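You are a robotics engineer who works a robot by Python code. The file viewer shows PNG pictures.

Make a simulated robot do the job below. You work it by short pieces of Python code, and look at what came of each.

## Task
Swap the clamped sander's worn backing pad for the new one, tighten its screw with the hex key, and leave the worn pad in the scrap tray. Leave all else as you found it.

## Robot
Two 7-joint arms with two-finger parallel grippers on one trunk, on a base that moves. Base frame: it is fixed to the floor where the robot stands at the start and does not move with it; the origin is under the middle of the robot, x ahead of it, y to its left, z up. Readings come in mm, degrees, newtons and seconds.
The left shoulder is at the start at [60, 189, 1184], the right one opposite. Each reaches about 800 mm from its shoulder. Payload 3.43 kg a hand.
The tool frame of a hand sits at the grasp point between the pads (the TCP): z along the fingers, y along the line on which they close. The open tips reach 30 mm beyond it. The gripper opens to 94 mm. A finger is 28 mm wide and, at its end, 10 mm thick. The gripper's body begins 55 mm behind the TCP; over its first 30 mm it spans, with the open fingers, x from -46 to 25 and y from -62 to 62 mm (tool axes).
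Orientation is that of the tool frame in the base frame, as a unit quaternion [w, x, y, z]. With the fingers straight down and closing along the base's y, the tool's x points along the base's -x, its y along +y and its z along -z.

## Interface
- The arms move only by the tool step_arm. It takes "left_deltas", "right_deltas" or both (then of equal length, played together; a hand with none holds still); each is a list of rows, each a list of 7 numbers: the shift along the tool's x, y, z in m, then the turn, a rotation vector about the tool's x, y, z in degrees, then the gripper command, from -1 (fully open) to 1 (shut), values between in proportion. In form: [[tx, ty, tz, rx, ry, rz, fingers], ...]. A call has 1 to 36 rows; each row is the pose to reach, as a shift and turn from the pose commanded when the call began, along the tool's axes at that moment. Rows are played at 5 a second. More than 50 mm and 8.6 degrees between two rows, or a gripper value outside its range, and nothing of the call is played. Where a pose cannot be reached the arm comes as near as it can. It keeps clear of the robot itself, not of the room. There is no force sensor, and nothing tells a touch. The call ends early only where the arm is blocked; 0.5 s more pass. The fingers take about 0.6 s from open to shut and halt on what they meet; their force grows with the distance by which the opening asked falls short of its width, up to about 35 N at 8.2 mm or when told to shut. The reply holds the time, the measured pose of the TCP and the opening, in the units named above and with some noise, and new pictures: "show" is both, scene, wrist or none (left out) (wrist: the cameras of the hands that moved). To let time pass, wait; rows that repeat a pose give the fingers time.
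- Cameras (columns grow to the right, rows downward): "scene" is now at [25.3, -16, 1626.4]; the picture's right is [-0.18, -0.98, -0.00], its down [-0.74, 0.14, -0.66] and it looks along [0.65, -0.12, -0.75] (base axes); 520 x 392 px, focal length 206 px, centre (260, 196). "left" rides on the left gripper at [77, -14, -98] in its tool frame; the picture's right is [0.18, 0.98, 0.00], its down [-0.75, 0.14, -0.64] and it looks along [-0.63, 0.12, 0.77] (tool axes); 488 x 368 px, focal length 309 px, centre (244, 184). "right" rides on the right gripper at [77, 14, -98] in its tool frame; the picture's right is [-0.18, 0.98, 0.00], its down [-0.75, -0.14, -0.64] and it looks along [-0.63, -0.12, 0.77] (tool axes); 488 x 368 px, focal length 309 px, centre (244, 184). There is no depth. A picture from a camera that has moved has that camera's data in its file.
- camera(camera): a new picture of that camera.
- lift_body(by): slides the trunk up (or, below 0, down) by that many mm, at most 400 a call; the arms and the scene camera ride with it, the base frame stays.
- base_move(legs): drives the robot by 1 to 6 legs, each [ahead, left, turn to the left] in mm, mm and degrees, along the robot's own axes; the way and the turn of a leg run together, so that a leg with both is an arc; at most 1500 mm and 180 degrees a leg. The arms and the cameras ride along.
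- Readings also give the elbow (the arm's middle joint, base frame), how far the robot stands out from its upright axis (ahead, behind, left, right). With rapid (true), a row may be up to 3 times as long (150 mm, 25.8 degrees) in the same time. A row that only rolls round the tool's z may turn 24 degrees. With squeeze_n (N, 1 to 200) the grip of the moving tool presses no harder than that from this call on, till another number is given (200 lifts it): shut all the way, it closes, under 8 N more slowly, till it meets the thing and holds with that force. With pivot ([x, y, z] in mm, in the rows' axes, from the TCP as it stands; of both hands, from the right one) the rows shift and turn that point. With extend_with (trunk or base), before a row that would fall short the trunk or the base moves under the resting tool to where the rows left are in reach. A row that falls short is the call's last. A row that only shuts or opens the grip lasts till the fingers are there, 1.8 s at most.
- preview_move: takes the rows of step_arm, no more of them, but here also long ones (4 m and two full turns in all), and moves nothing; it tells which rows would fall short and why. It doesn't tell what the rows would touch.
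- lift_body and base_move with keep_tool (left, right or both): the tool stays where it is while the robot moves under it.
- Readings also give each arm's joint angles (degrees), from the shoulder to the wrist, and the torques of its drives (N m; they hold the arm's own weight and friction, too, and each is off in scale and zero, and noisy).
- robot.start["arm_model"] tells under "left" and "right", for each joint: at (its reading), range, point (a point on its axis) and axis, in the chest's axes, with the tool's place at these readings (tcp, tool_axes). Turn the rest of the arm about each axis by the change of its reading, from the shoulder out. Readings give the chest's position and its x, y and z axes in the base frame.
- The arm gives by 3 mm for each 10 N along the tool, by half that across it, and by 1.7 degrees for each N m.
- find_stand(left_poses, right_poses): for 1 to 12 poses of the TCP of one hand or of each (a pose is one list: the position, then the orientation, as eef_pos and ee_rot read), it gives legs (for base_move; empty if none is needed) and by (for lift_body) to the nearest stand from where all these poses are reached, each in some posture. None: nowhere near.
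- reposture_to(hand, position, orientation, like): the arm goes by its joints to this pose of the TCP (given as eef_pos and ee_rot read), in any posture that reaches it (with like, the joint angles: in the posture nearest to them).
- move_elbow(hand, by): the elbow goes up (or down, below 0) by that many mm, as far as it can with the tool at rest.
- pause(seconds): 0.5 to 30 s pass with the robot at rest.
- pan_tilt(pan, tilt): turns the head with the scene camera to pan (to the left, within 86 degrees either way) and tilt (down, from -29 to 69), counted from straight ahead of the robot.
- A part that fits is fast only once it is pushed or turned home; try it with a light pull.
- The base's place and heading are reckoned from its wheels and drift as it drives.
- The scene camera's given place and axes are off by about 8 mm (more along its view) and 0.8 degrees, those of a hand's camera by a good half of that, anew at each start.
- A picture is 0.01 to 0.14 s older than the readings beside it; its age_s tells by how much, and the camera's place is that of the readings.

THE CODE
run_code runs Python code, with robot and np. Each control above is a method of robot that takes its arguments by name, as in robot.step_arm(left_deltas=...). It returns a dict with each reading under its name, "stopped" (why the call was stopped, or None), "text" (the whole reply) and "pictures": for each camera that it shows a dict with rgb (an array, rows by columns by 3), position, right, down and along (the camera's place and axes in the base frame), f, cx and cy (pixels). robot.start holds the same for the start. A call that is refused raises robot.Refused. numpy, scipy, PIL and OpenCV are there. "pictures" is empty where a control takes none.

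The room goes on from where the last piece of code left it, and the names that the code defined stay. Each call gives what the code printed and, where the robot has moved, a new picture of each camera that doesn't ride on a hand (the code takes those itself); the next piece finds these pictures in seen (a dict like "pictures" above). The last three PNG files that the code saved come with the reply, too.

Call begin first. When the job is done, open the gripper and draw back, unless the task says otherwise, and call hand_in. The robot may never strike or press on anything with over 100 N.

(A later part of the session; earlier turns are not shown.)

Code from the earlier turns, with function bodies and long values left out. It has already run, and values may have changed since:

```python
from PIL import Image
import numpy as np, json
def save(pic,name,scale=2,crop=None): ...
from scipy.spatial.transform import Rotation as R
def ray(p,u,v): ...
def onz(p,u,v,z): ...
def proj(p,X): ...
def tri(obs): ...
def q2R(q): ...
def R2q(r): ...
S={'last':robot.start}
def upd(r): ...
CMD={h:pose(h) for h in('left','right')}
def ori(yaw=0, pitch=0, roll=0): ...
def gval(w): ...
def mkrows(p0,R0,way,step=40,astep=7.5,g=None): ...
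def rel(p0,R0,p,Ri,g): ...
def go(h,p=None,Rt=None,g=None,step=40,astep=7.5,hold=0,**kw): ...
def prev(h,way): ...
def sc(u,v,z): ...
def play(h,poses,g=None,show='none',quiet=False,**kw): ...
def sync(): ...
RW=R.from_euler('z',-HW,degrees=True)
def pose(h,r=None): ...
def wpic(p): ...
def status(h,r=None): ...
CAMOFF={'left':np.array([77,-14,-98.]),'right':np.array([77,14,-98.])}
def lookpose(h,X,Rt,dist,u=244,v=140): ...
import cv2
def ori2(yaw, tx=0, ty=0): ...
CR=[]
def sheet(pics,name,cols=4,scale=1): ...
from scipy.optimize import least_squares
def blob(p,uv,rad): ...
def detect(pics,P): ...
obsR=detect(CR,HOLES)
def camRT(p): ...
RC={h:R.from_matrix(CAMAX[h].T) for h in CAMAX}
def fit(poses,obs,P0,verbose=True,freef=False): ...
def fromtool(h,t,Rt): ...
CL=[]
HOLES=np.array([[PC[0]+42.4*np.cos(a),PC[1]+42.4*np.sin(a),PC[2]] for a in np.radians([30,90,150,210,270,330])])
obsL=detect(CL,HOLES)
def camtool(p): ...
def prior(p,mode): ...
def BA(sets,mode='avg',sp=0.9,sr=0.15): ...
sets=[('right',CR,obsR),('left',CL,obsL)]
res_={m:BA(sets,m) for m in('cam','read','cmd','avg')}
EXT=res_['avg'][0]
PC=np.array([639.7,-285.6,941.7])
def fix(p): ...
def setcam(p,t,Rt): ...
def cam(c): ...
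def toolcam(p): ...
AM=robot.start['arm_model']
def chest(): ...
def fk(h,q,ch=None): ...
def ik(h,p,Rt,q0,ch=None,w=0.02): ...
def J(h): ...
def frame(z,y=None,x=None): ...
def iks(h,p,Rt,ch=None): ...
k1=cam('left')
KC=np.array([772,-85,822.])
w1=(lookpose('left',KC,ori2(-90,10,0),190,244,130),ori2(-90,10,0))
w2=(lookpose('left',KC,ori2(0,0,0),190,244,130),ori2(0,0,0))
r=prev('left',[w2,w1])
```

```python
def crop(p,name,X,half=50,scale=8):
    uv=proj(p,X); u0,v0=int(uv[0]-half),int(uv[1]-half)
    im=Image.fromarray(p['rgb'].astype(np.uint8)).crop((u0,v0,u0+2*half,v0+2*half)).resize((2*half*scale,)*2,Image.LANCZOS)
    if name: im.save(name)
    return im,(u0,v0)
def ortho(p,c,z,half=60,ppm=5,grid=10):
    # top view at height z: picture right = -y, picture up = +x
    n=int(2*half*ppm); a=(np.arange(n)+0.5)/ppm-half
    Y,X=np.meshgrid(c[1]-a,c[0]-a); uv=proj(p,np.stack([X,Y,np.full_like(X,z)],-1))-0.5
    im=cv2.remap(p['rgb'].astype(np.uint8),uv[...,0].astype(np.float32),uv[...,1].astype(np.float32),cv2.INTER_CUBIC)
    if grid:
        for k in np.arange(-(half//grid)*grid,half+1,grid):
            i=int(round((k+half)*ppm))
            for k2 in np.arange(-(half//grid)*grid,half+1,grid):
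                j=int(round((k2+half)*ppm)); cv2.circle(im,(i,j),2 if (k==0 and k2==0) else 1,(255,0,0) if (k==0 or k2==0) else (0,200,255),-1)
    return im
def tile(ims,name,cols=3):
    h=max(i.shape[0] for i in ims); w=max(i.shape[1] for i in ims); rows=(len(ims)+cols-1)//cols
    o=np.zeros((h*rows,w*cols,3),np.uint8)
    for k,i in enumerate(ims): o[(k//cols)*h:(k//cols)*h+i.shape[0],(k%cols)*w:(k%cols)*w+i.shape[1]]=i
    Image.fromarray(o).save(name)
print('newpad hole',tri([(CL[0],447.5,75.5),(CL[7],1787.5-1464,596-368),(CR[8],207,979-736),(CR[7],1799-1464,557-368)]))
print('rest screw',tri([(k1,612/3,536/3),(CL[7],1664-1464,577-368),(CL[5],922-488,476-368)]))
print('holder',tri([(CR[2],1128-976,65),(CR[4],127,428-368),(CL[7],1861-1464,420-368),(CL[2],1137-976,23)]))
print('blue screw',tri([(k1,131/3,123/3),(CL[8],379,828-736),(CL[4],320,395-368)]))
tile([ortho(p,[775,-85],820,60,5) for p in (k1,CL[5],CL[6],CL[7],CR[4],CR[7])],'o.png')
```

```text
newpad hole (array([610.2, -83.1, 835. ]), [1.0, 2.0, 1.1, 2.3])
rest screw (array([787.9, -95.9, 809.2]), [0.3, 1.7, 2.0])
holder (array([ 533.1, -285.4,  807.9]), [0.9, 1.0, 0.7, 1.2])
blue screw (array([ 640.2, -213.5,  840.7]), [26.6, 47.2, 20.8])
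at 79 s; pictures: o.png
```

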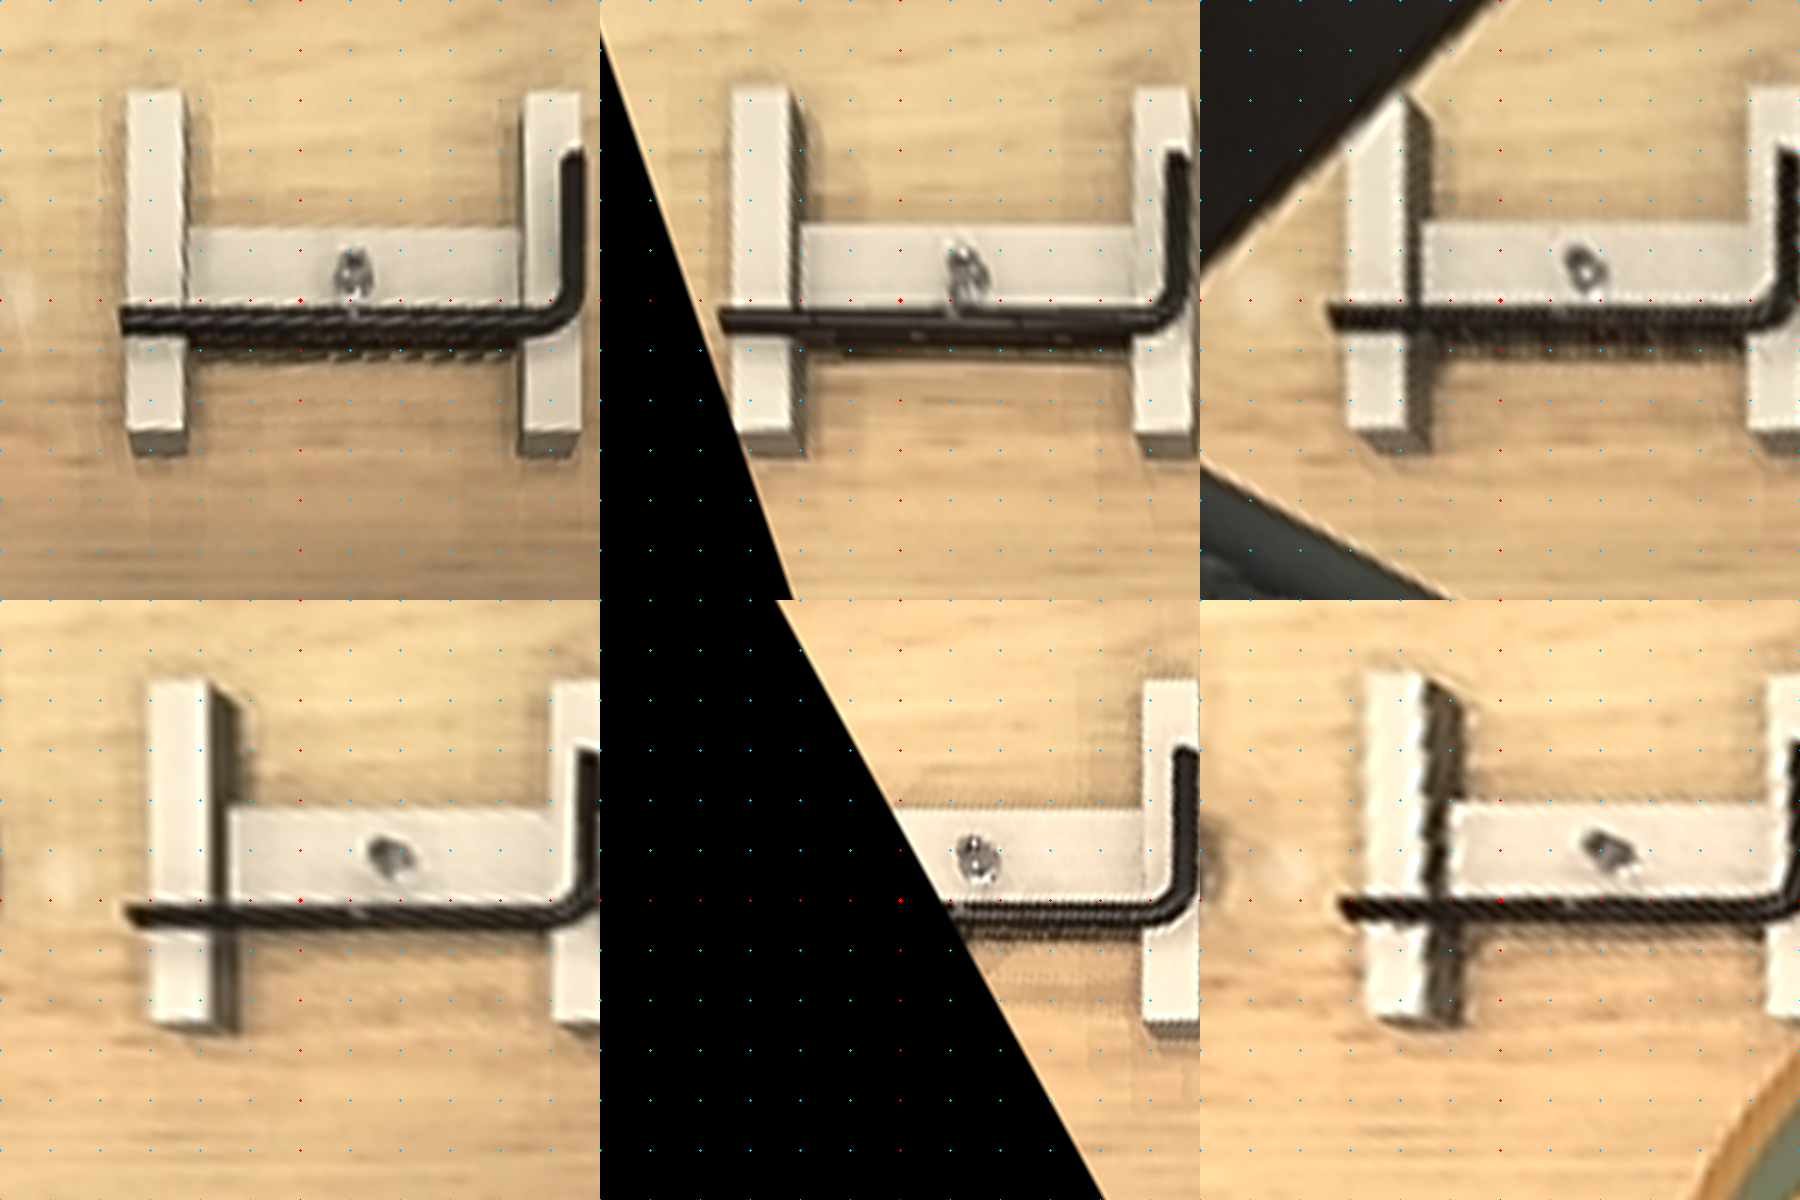

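```python
for z in (0,100,200,300): print(z,onz(CL[7],429,72,z),onz(CR[8],432,835-736,z),onz(CR[7],1886-1464,410-368,z))
print('edge',onz(CL[7],1888-1464,400-368,800),onz(CL[7],1880-1464,530-368,800),onz(CR[4],36,540-368,800))
print(S['last']['stands out'],chest()[0])
save(CR[8],'a.png',2); save(CR[3],'b.png',2)
```

```text
0 [259.  -78.7   0. ] [-197.8 -321.     0. ] [242.8 110.9   0. ]
100 [ 288.9 -101.4  100. ] [-123.1 -325.   100. ] [273.7  67.6 100. ]
200 [ 318.8 -124.1  200. ] [ -48.5 -329.   200. ] [304.6  24.3 200. ]
300 [ 348.7 -146.8  300. ] [  26.2 -333.   300. ] [335.6 -19.  300. ]
edge [ 507.7 -299.5  800. ] [ 498.7 -155.5  800. ] [ 480.1 -456.7  800. ]
[578.0, 256.0, 268.0, 450.0] [ 136.4 -134.8 1274.6]
at 79 s; pictures: a.png, b.png
```

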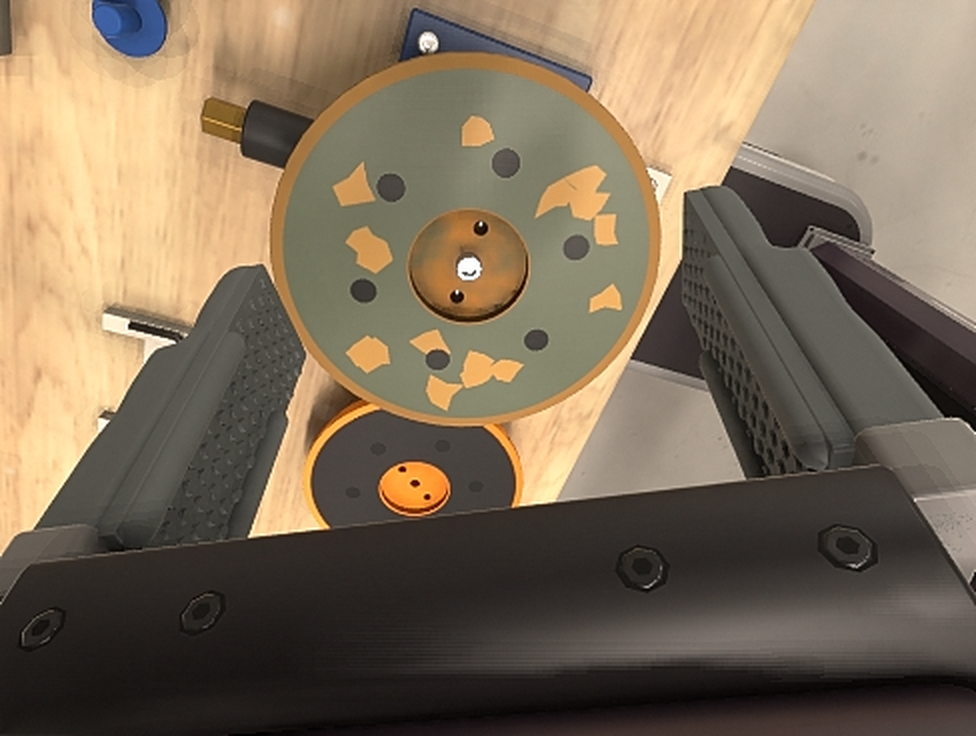

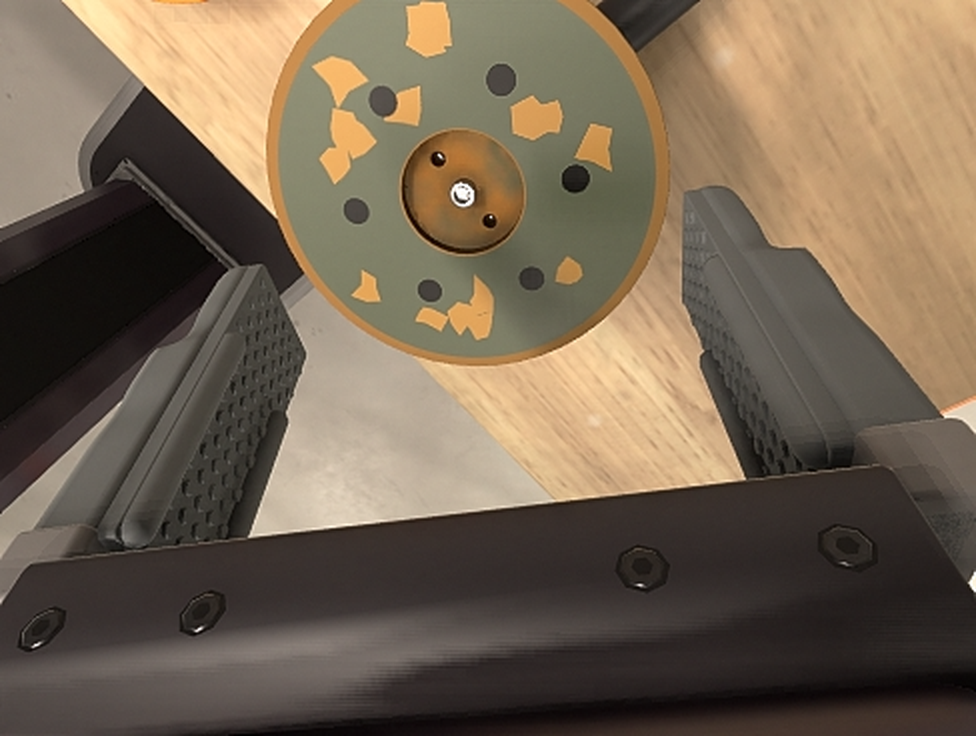

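```python
def hz(deg,up=1):
    a=np.radians(deg); return frame([np.cos(a),np.sin(a),0],y=[0,0,up])
def dirv(deg): a=np.radians(deg); return np.array([np.cos(a),np.sin(a),0])
tests=[('left','key',[773,-85,840],ori(-90)),('left','newpad',np.array([610,-83,832])-80*dirv(-10),hz(-10,1)),('left','newpad dn',np.array([610,-83,832])-80*dirv(-10),hz(-10,-1)),
('left','sander',PC-80*dirv(-55),hz(-55,1)),('left','sander dn',PC-80*dirv(-55),hz(-55,-1)),('left','screw',PC+[0,0,25],ori(-40)),('left','holder',[533,-285,840],ori(-40)),('right','keyon',PC+[0,0,50],ori()),('left','tray',np.array([790,500,850])-80*dirv(35),hz(35,1))]
c0,Rc0=chest()
for dx,dz in((65,-50),(65,-130)):
    print('dx,dz',dx,dz)
    for h,n,p,Rt in tests: print('  ',n,[q.round(0).astype(int).tolist() for q in iks(h,p,Rt,(c0+[dx,0,dz],Rc0))])
```

```text
dx,dz 65 -50
   key [[-15, 81, 10, 44, 0, 45, -75]]
   newpad [[-52, 82, 70, 54, 45, -109, -72]]
   newpad dn [[-52, 79, 80, 44, 44, -106, 105]]
   sander [[-26, 52, 68, 69, -29, -97, -94]]
   sander dn [[-26, 51, 69, 67, -29, -97, 86]]
   screw [[-42, 54, 18, 62, 0, 46, 2]]
   holder [[-51, 58, 29, 69, 0, 24, 11]]
   keyon [[-6, 26, 33, 93, 0, 28, 6]]
   tray [[44, 99, 23, 35, -9, -68, -86]]
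dx,dz 65 -130
   key [[-15, 66, 13, 52, 0, 48, -75]]
   newpad [[-52, 56, 85, 66, 45, -110, -71]]
   newpad dn [[-52, 51, 95, 57, 44, -107, 106]]
   sander [[-26, 31, 71, 83, -29, -94, -92]]
   sander dn [[-26, 29, 74, 81, -29, -93, 88]]
   screw [[-42, 46, 16, 64, 0, 54, 2]]
   holder [[-51, 45, 29, 77, 0, 29, 11]]
   keyon [[-6, 17, 28, 96, 0, 39, 6]]
   tray [[44, 75, 37, 48, -9, -71, -87]]
at 79 s; pictures: none, as the robot has not moved
```

```python
r=upd(robot.base_move(legs=[[60,0,0]])); print(r['stopped'],r['robot x, y, heading']); 
r=upd(robot.lift_body(by=-40)); sync(); print(chest()[0],CMD['left'][0],CMD['right'][0])
KC=np.array([778,-92,815.])
w2=(lookpose('left',KC,ori2(0,0,0),185,244,130),ori2(0,0,0)); w1=(lookpose('left',KC,ori2(-90,0,-15),185,244,130),ori2(-90,0,-15)); 
print(w1[0],w2[0]); r=prev('left',[w2,w1])
if 'every row' in r['text']:
    go('left',*w2); upd(robot.pause(seconds=0.5)); k2=cam('left'); save(k2,'k2.png',6,(140,50,360,210))
    go('left',*w1); upd(robot.pause(seconds=0.5)); k3=cam('left'); save(k3,'k3.png',6,(140,50,360,210))
```

```text
None [220.9, -83.5, 13.0]
[ 195.9 -134.7 1237.8] [722.3 -77.1 920.3] [ 556.1 -523.3 1082.1]
[774.4 -62.6 871.6] [764.2 -95.6 877.2]
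every row is in reach
left t 82.1 pos [765.3 -97.  877.1] err [ 1.1 -1.4 -0.1] rerr [0.1 0.2 0.1] w 94.0 J [-16.3, 79.7, 2.2, 54.2, 0.0, 44.0, 16.6] stop None
left t 85.6 pos [776.8 -62.3 872.1] err [2.4 0.3 0.5] rerr [ 0.  -0.2 -0.3] w 94.0 J [-6.8, 77.6, 8.0, 52.6, 22.4, 42.0, -100.0] stop None
at 86 s; pictures: scene, k2.png, k3.png
```

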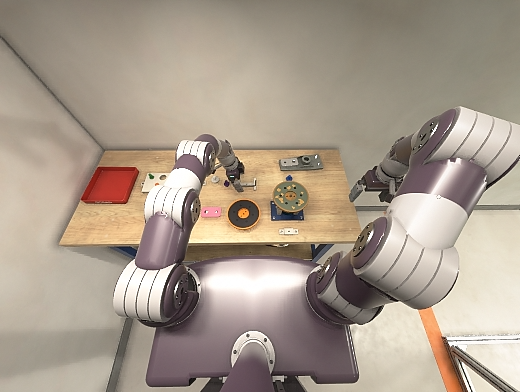

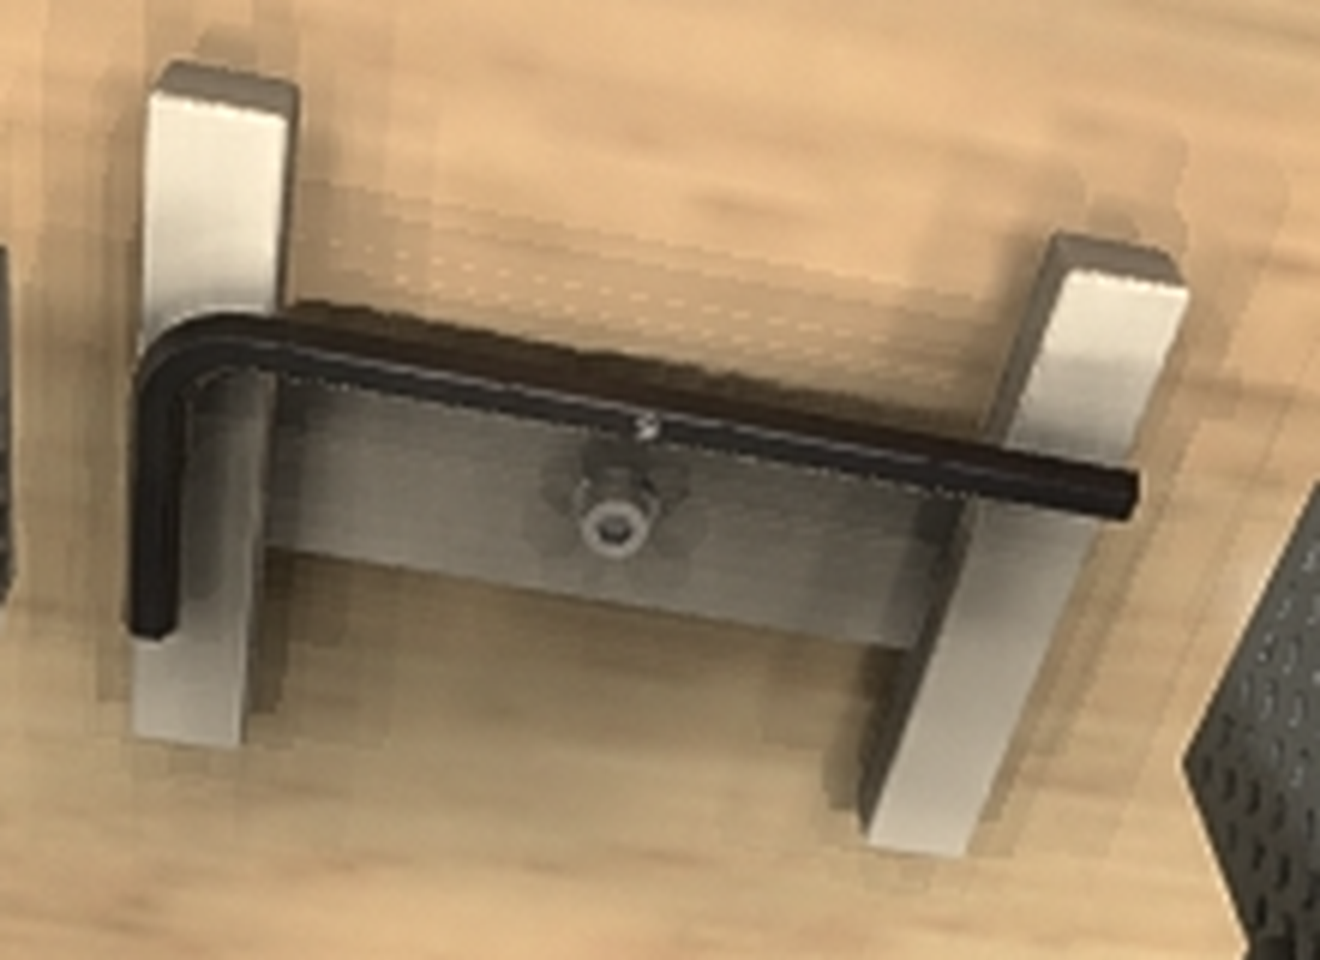

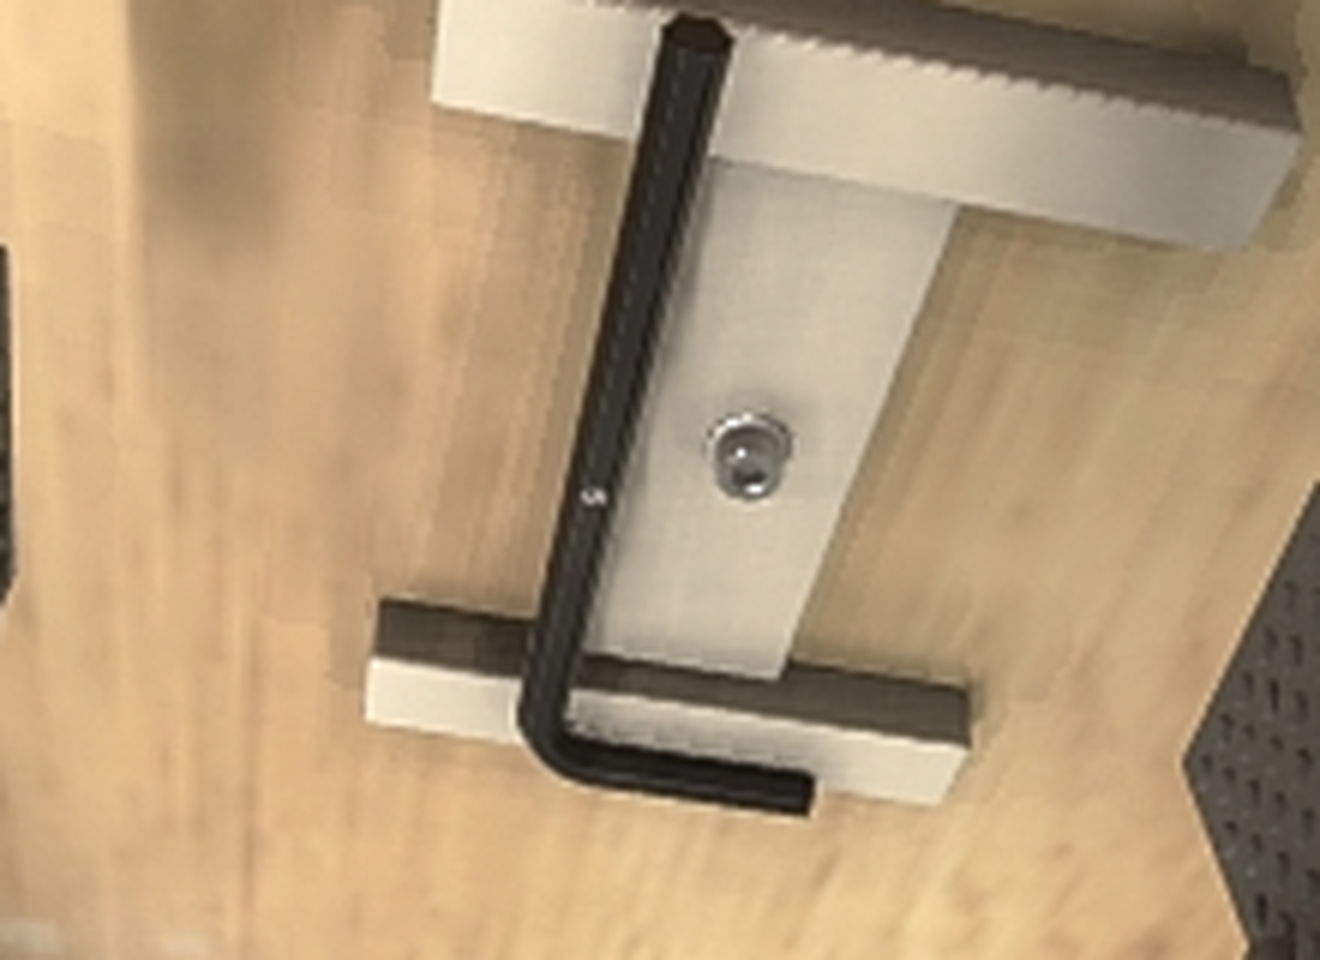

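```python
def c6(p,u,v): return (p,140+u/6,50+v/6)
for n,a,b in [('mark5',(647,427),(594,496)),('screwtop',(612,530),(750,480)),('railR near outer top',(150,95),(366,720)),('railR near inner top',(288,117),(370,658)),('railR far inner top',(243,745),(970,745)),('railR far outer top',(133,735),(942,804)),
   ('railR near inner bot',(299,85),(380,600)),('railL far inner top',(868,845),(1245,250)),('railL far outer top',(965,857),(1301,130)),('railL near inner top',(1066,268),(432,100)),('short tip',(152,632),(812,795)),('long tip',(1135,495),(697,35))]:
    print(n,*tri([c6(k2,*a),c6(k3,*b)]))
go('left',[720,-60,930],ori(-30))
NP=np.array([610,-83,840.])
Rt=ori2(-90,10,-35); p=lookpose('left',NP,Rt,290,244,120); print(p)
r=prev('left',[(p+[0,0,50],Rt),(p,Rt)])
```

```text
mark5 [775.  -96.2 816.3] [0.1, 0.1]
screwtop [790.4 -96.8 809.9] [0.2, 0.2]
railR near outer top [ 755.1 -143.7  810.6] [0.3, 0.3]
railR near inner top [ 754.8 -131.9  810.8] [0.4, 0.4]
railR far inner top [ 824.9 -131.8  810.4] [0.4, 0.4]
railR far outer top [ 825.4 -143.7  810.6] [0.2, 0.2]
railR near inner bot [ 754.9 -132.1  802. ] [0.2, 0.2]
railL far inner top [825.4 -60.4 810.7] [0.2, 0.2]
railL far outer top [825.  -48.8 810.5] [0.0, 0.0]
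railL near inner top [755.3 -61.  809.8] [0.1, 0.1]
short tip [ 808.6 -141.3  814. ] [0.1, 0.1]
long tip [774.7 -48.2 814.1] [0.4, 0.4]
left t 88.5 pos [720.5 -61.1 930.2] err [ 0.5 -1.1  0.2] rerr [-0.1 -0.1  0. ] w 94.0 J [-13.5, 58.4, 12.5, 74.8, 0.2, 34.1, -16.4] stop None
[575.4  53.4 932.1]
every row is in reach
at 88 s; pictures: scene
```

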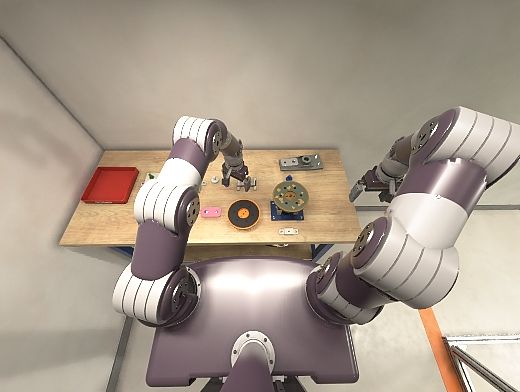

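```python
go('left',p+[0,0,50],Rt); go('left',p,Rt); upd(robot.pause(seconds=0.5))
n1=cam('left'); save(n1,'n1.png',3); print(n1['position'])
```

```text
left t 91.0 pos [575.4  53.  984.2] err [ 0.1 -0.4  2.1] rerr [-0.2 -0.3 -0. ] w 94.0 J [22.3, 8.3, 69.2, 83.0, 61.4, 42.7, -167.0] stop None
left t 91.9 pos [575.8  52.2 931.8] err [ 0.4 -1.2 -0.3] rerr [-0.1  0.  -0.1] w 94.0 J [22.2, 17.0, 73.1, 74.5, 65.2, 40.7, -172.3] stop None
[549.6 164.5 965.5]
at 92 s; pictures: scene, n1.png
```

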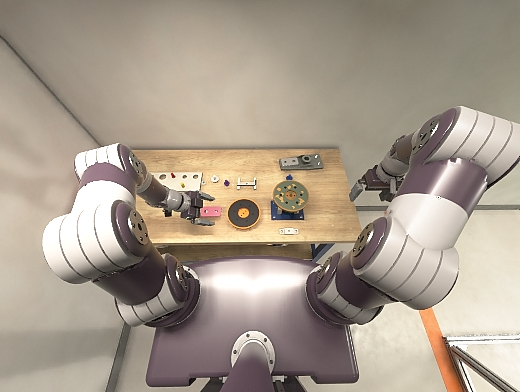

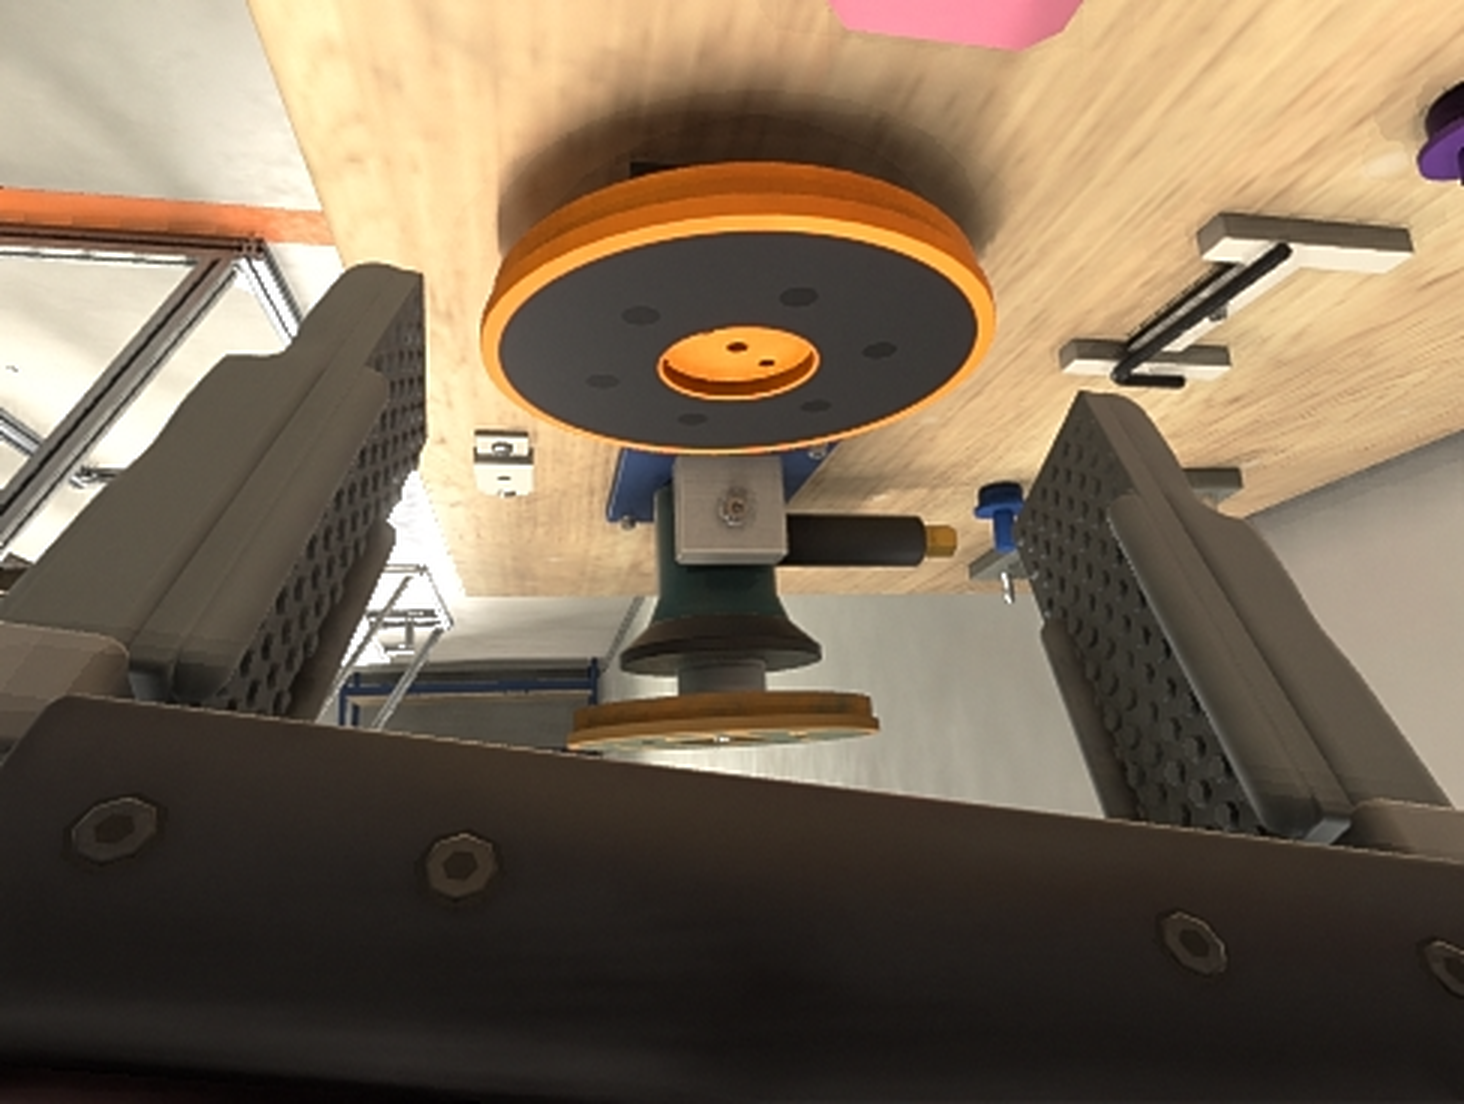

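```python
def onplane(p,u,v,P0,n):
    o,d=ray(p,u,v); n=np.array(n,float); return o+d*((np.array(P0)-o)@n)/(d@n)
for n,(u,v) in dict(topL=(567,745),topR=(879,727),stepR=(878,718),botR=(872,697),botL=(574,712),shrL=(621,658),shrR=(821,655),spL=(679,685),spR=(765,680),screw=(724,738)).items():
    print(n,onplane(n1,u/3,v/3,PC,[-0.2,1,0]))
print(tri([(n1,737/3,347/3),(CL[0],447.5,75.5),(CR[8],207,979-736)]))
go('left',[560,60,1000],ori(-20,20))
Rt=ori(-15,52); p=np.array([470,-55,850.])
print([q.round(0) for q in iks('left',p,Rt)],J('left'))
prev('left',[([450,0,960],Rt),(p,Rt)])
print(p+Rt.apply(CAMOFF['left']))
```

```text
topL [ 562.8 -301.   940.5]
topR [ 711.9 -271.2  939.6]
stepR [ 711.8 -271.2  935.3]
botR [ 709.8 -271.6  925. ]
botL [ 566.2 -300.3  924.8]
shrL [ 589.3 -295.7  899.5]
shrR [ 686.7 -276.2  903. ]
spL [ 617.  -290.1  914.3]
spR [ 658.7 -281.8  914. ]
screw [ 637.6 -286.   941. ]
(array([609.2, -84.4, 836.4]), [1.3, 0.9, 1.4])
left t 94.8 pos [ 560.3   60.7 1000. ] err [ 0.3  0.7 -0. ] rerr [-0.2 -0.1  0.2] w 94.0 J [7.8, -8.0, 66.9, 104.9, 100.9, 9.5, -127.0] stop None
[array([-49.,  37.,  95.,  78.,  27., -77.,  16.])] [   7.8   -8.    66.9  104.9  100.9    9.5 -127. ]
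left hand would fall short: row 1, 2 (row 1: joint 2, 7 at its end (1 is at the shoulder); short by 90.0 mm and 22.0 degrees; the last pose is in reach with the trunk moved by -750.0 mm; with extend_with the robot looks for a place from which the rows are in reach)
[346.  -36.3 849.7]
at 95 s; pictures: scene
```

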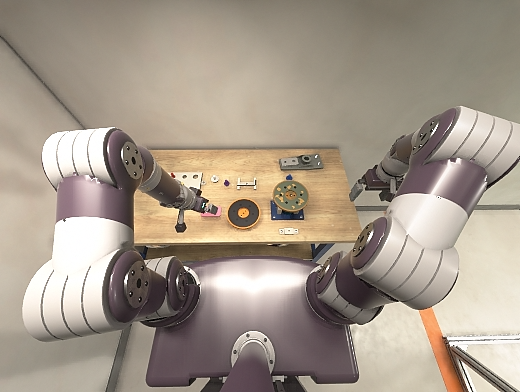

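```python
tc=toolcam(n1)
for (u,v),y in (((423,272),-47),((427,440),-47),((1080,392),47),((1013,533),47)): print(onplane(tc,u/3,v/3,[0,y,0],[0,1,0]))
tc=toolcam(CR[0])
for (u,v),y in (((263,265),-47),((305,355),-47),((685,193),47),((683,303),47)): print(onplane(tc,u/2,v/2,[0,y,0],[0,1,0]))
way=[([650,0,980],ori(-30)),([775,-76,900],ori(-90))]
r=prev('left',way)
if 'every row' in r['text']:
    go('left',*way[0]); go('left',*way[1],g=gval(16))
    upd(robot.pause(seconds=0.5)); k4=cam('left'); save(k4,'k4.png',3)
```

```text
[ 15.4 -47.   25.3]
[-11.7 -47.   25.3]
[15.2 47.  24.3]
[-11.1  47.   23.9]
[ 15.6 -47.   25. ]
[-10.6 -47.   24.3]
[16.3 47.  23.4]
[-11.6  47.   23.6]
every row is in reach
left t 96.9 pos [649.2  -0.6 978.4] err [-0.8 -0.6 -1.6] rerr [-0.3 -0.  -0.2] w 94.0 J [-7.6, 43.2, 14.6, 100.1, 0.7, 22.1, -22.9] stop None
left t 99.0 pos [774.7 -78.1 900.6] err [-0.3 -2.1  0.6] rerr [ 0.2 -0.  -0.1] w 15.7 J [-14.0, 79.1, 1.2, 54.6, -0.2, 45.0, -75.7] stop None
at 99 s; pictures: scene, k4.png
```

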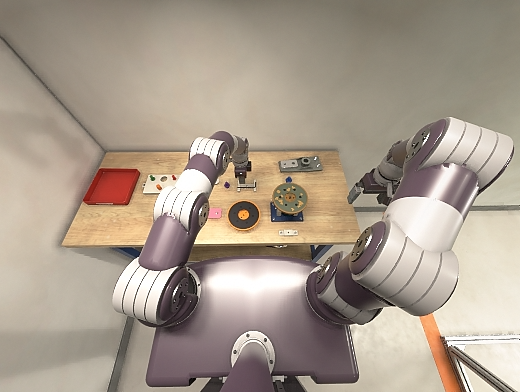

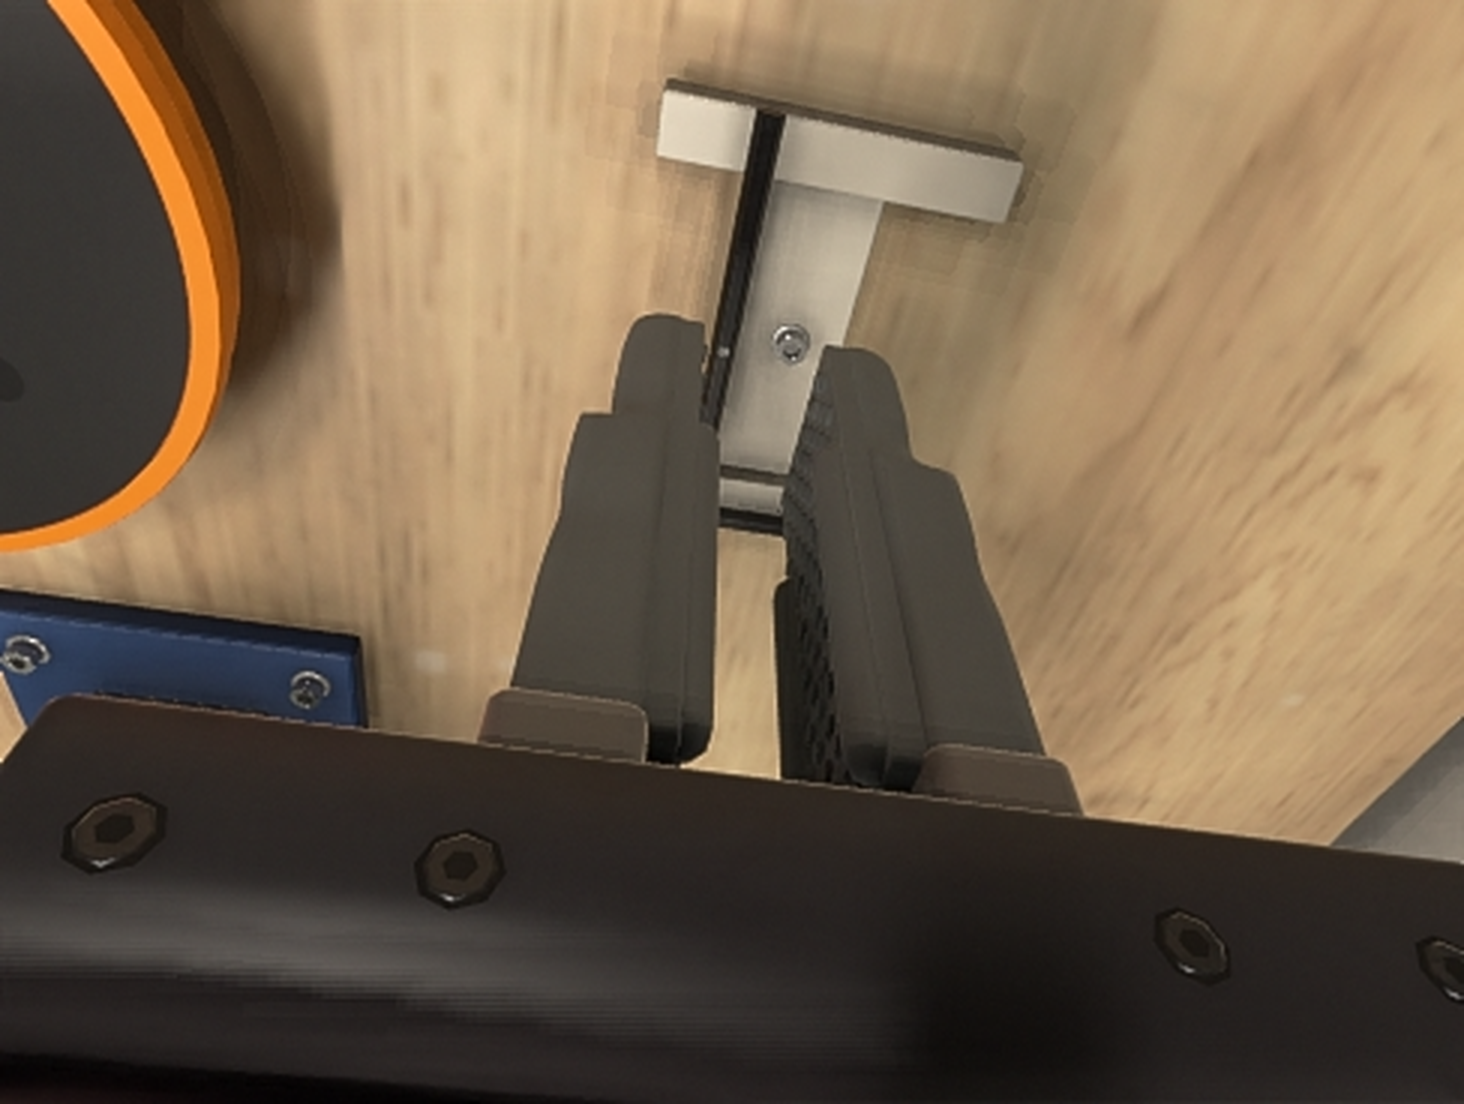

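```python
tc=toolcam(n1)
def shifted(tc,d):
    q=dict(tc); q['position']=tc['position']-np.array(d); return q
print(tri([(tc,702/3,322/3),(shifted(tc,[0,-39.15,0]),423/3,272/3)]))
print(tri([(tc,823/3,347/3),(shifted(tc,[0,39.15,0]),1080/3,392/3)]))
print('outer step',onplane(tc,582/3,414/3,[14,0,0],[1,0,0]),onplane(tc,612/3,414/3,[14,0,0],[1,0,0]),onplane(tc,512/3,688/3,[14,0,0],[1,0,0]),onplane(tc,563/3,510/3,[14,0,0],[1,0,0]))
print('mark',onz(k4,723/3,352/3,816),'tip',onz(k4,770/3,115/3,815.5),'screw',onz(k4,790/3,347/3,810),'rail',onz(k4,660/3,156/3,810.5),onz(k4,1003/3,221/3,810.5))
print('bar',tri([(k4,881/3,202/3),c6(k3,957,205)]),tri([c6(k2,265,547),c6(k3,782,678)]))
print('bench',tri([c6(k2,1175,255),(k4,668/3,80/3)]),tri([c6(k2,299,85),c6(k3,380,600)]))
```

```text
(array([13.8, -8.7, 28.5]), [0.1, 0.1])
(array([14.3,  8.8, 26.1]), [0.0, 0.0])
outer step [ 14.  -22.1  -1.5] [ 14.  -18.7  -0.4] [ 14.  -22.3 -44.2] [ 14.  -21.6 -20. ]
mark [774.3 -96.6 816. ] tip [774.2 -48.8 815.5] screw [789.  -95.7 810. ] rail [755.5 -61.1 810.5] [824.5 -60.6 810.5]
bar (array([800. , -61.6, 810.2]), [0.4, 0.4]) (array([ 802.4, -131.7,  804.8]), [0.3, 0.3])
bench (array([754.7, -49.2, 803.2]), [0.2, 0.2]) (array([ 754.9, -132.1,  802. ]), [0.2, 0.2])
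at 99 s; pictures: none, as the robot has not moved
```

```python
def settle(h,t=0.5):
    upd(robot.pause(seconds=t)); return cam(h)
def mark(p,pts,name=None,scale=3,box=None,col=(255,0,0)):
    im=p['rgb'].astype(np.uint8); 
    u0,v0=(box[0],box[1]) if box else (0,0)
    if box: im=im[box[1]:box[3],box[0]:box[2]]
    im=np.array(Image.fromarray(im).resize((int(im.shape[1]*scale),int(im.shape[0]*scale)),Image.LANCZOS))
    for X in pts:
        uv=(proj(p,X)-[u0,v0])*scale; cv2.circle(im,(int(round(uv[0])),int(round(uv[1]))),2,col,-1)
    if name: Image.fromarray(im).save(name)
    return im
go('left',[774.6,-75,850],ori(-90),step=15)
k5=settle('left'); print(k5['T'][0])
t,Rt=k5['T']
mark(k5,[[774.6,-96.3,816],[774.5,-48.5,815.5],[755.4,-61,810.5],[825,-60.5,810.5],[790,-96.5,810]]+[t+Rt.apply([14,s*8,29])-[0,0,t[2]-29-810.5] for s in(-1,1)],'k5.png',5,(130,0,380,220));
```

```text
left t 100.8 pos [774.1 -77.8 850.4] err [-0.5 -2.8  0.4] rerr [ 0.1 -0.2  0.1] w 15.7 J [-14.0, 88.0, 0.5, 47.1, -0.2, 44.3, -75.5] stop None
[773.9 -77.4 851.6]
at 101 s; pictures: scene, k5.png
```

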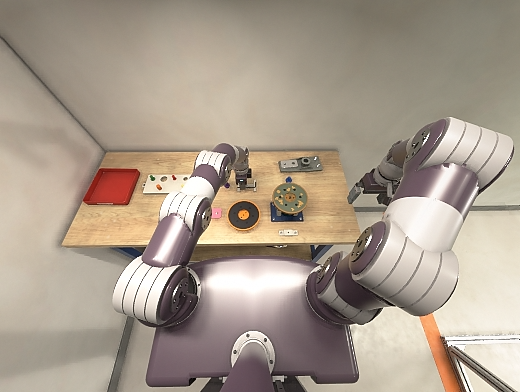

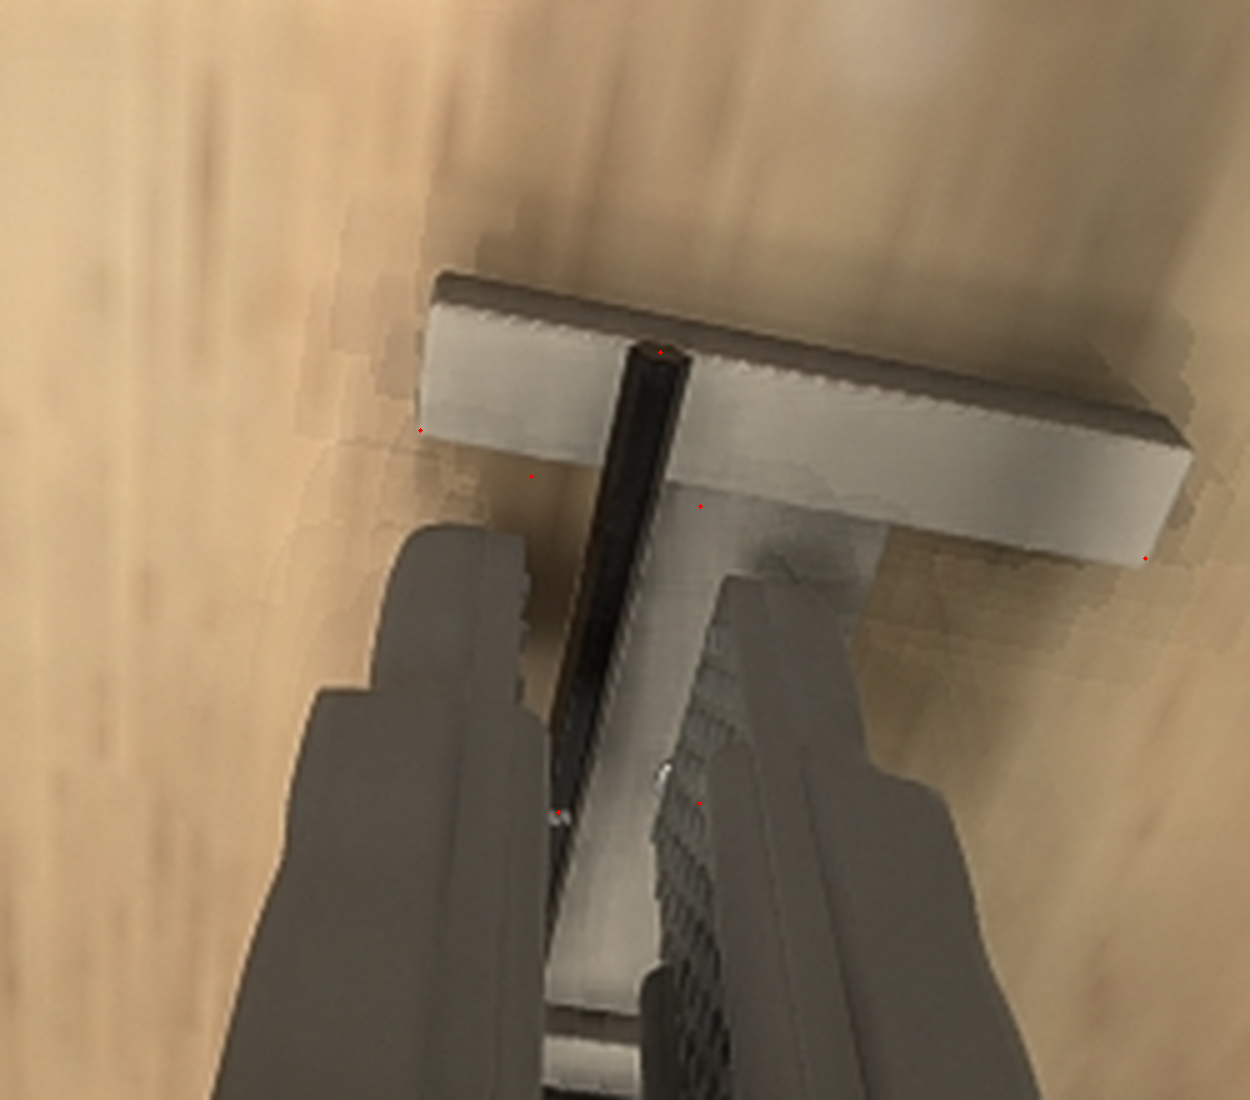

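```python
go('left',[775,-74.4,837],ori(-90),step=7)
k6=settle('left'); print(k6['T'][0])
go('left',g=1.0,hold=3)
k7=settle('left'); KEYPICK=(CMD['left'],k7['T']); print(k7['T'][0])
go('left',[775,-74.4,880],step=10)
k8=settle('left')
tile([mark(p,[],None,3,(130,0,380,260)) for p in(k6,k7,k8)],'k.png')
```

```text
left t 102.1 pos [774.9 -76.1 836.1] err [-0.1 -1.7 -0.9] rerr [ 0.1 -0.2  0.1] w 15.7 J [-13.9, 91.7, -0.5, 43.4, -0.2, 45.3, -75.6] stop None
[774.9 -76.1 836.6]
left t 103.7 pos [775.  -75.8 835.9] err [ 0.  -1.4 -1.1] rerr [ 0.2 -0.1  0.1] w 4.5 J [-13.9, 91.8, -0.6, 43.3, -0.2, 45.4, -75.6] stop None
[775.1 -76.  836.5]
left t 105.7 pos [775.9 -74.8 880.1] err [ 0.9 -0.4  0.1] rerr [ 0.2 -0.1  0.1] w 4.5 J [-13.8, 82.6, 1.5, 51.1, -0.2, 44.7, -75.7] stop None
at 106 s; pictures: scene
```

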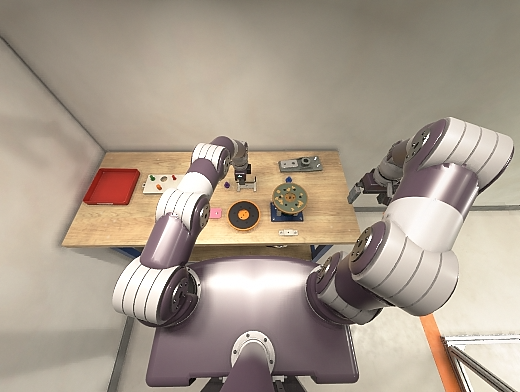

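View /workdir/runs/start0/k.png

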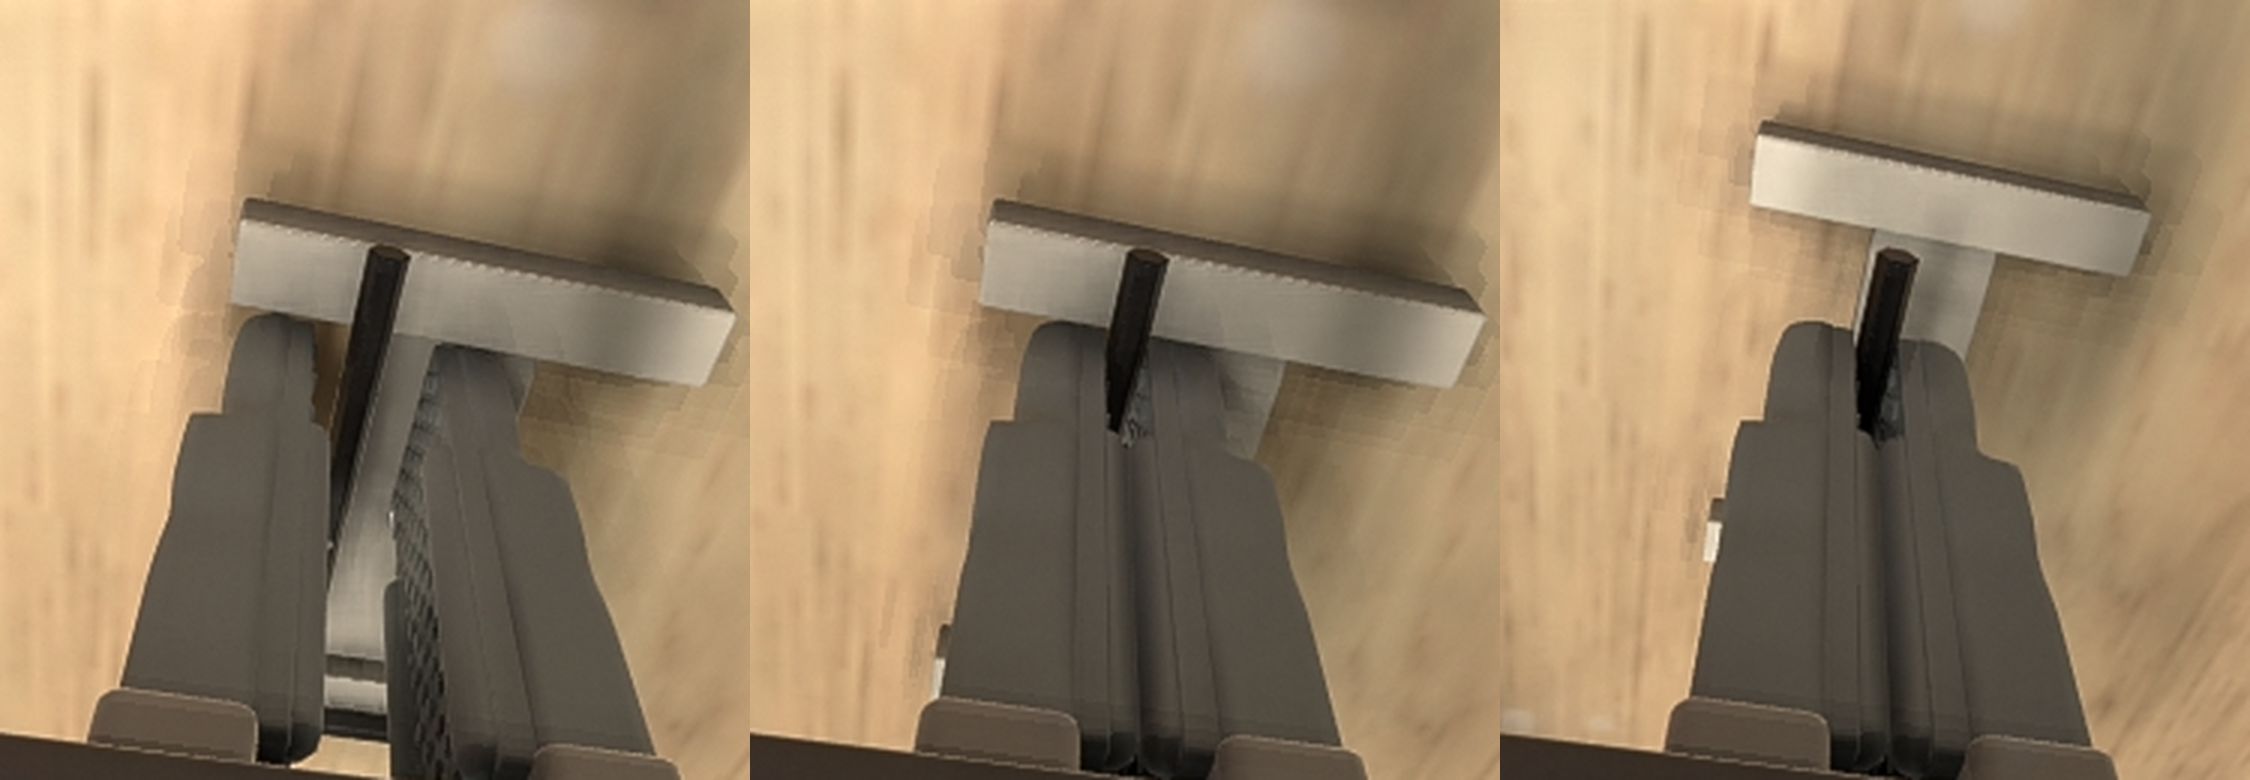

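```python
def repost(h,p,Rt,like=None):
    kw={} if like is None else {'like':[float(x) for x in like]}
    r=upd(robot.reposture_to(hand=h,position=[float(x) for x in RW.inv().apply(p)],orientation=R2q(RW.inv()*Rt),**kw))
    CMD[h]=(np.array(p,float),Rt); status(h)
    if np.linalg.norm(pose(h)[0]-p)>5: CMD[h]=pose(h); print(r['text'])
    return r
go('left',[700,-50,1000],ori(-60))
HL=(np.array([570,-170,1050.]),hz(-45,-1))
qs=iks('left',*HL); print([q.round(0) for q in qs])
print(fk('left',qs[0])[2])
M_LR=R.from_matrix(np.array([[-1,0,0],[0,0,1],[0,1,0]],float))
HR=(HL[0]+HL[1].apply([-65.3+11,-18,23.2]),HL[1]*M_LR); print(HR[0],[q.round(0) for q in iks('right',*HR)],[q.round(0) for q in iks('right',HR[0]+[0,0,60],HR[1])])
```

```text
left t 107.9 pos [ 702.2  -48.8 1000.3] err [2.2 1.2 0.3] rerr [-0.3  0.  -0.1] w 4.5 J [-12.6, 48.5, 11.0, 85.1, 0.3, 35.3, -47.5] stop None
[array([ -25.,   21.,   85.,   85.,  -20., -100.,   86.])]
[[ 255.2   53.4 1150.1]
 [ 255.3   53.4 1250.1]
 [ 306.7   29.6 1398.3]
 [ 437.3  -30.7 1322.5]
 [ 454.4  -38.7 1231.2]
 [ 425.1  -25.  1050.1]
 [ 474.5  -74.6 1050.1]]
[ 624.8 -148.  1068. ] [array([-26.,  25.,  27.,  89.,  -0.,  39., 160.])] [array([-26.,  20.,  23.,  89.,  -0.,  47., 160.])]
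at 108 s; pictures: scene
```

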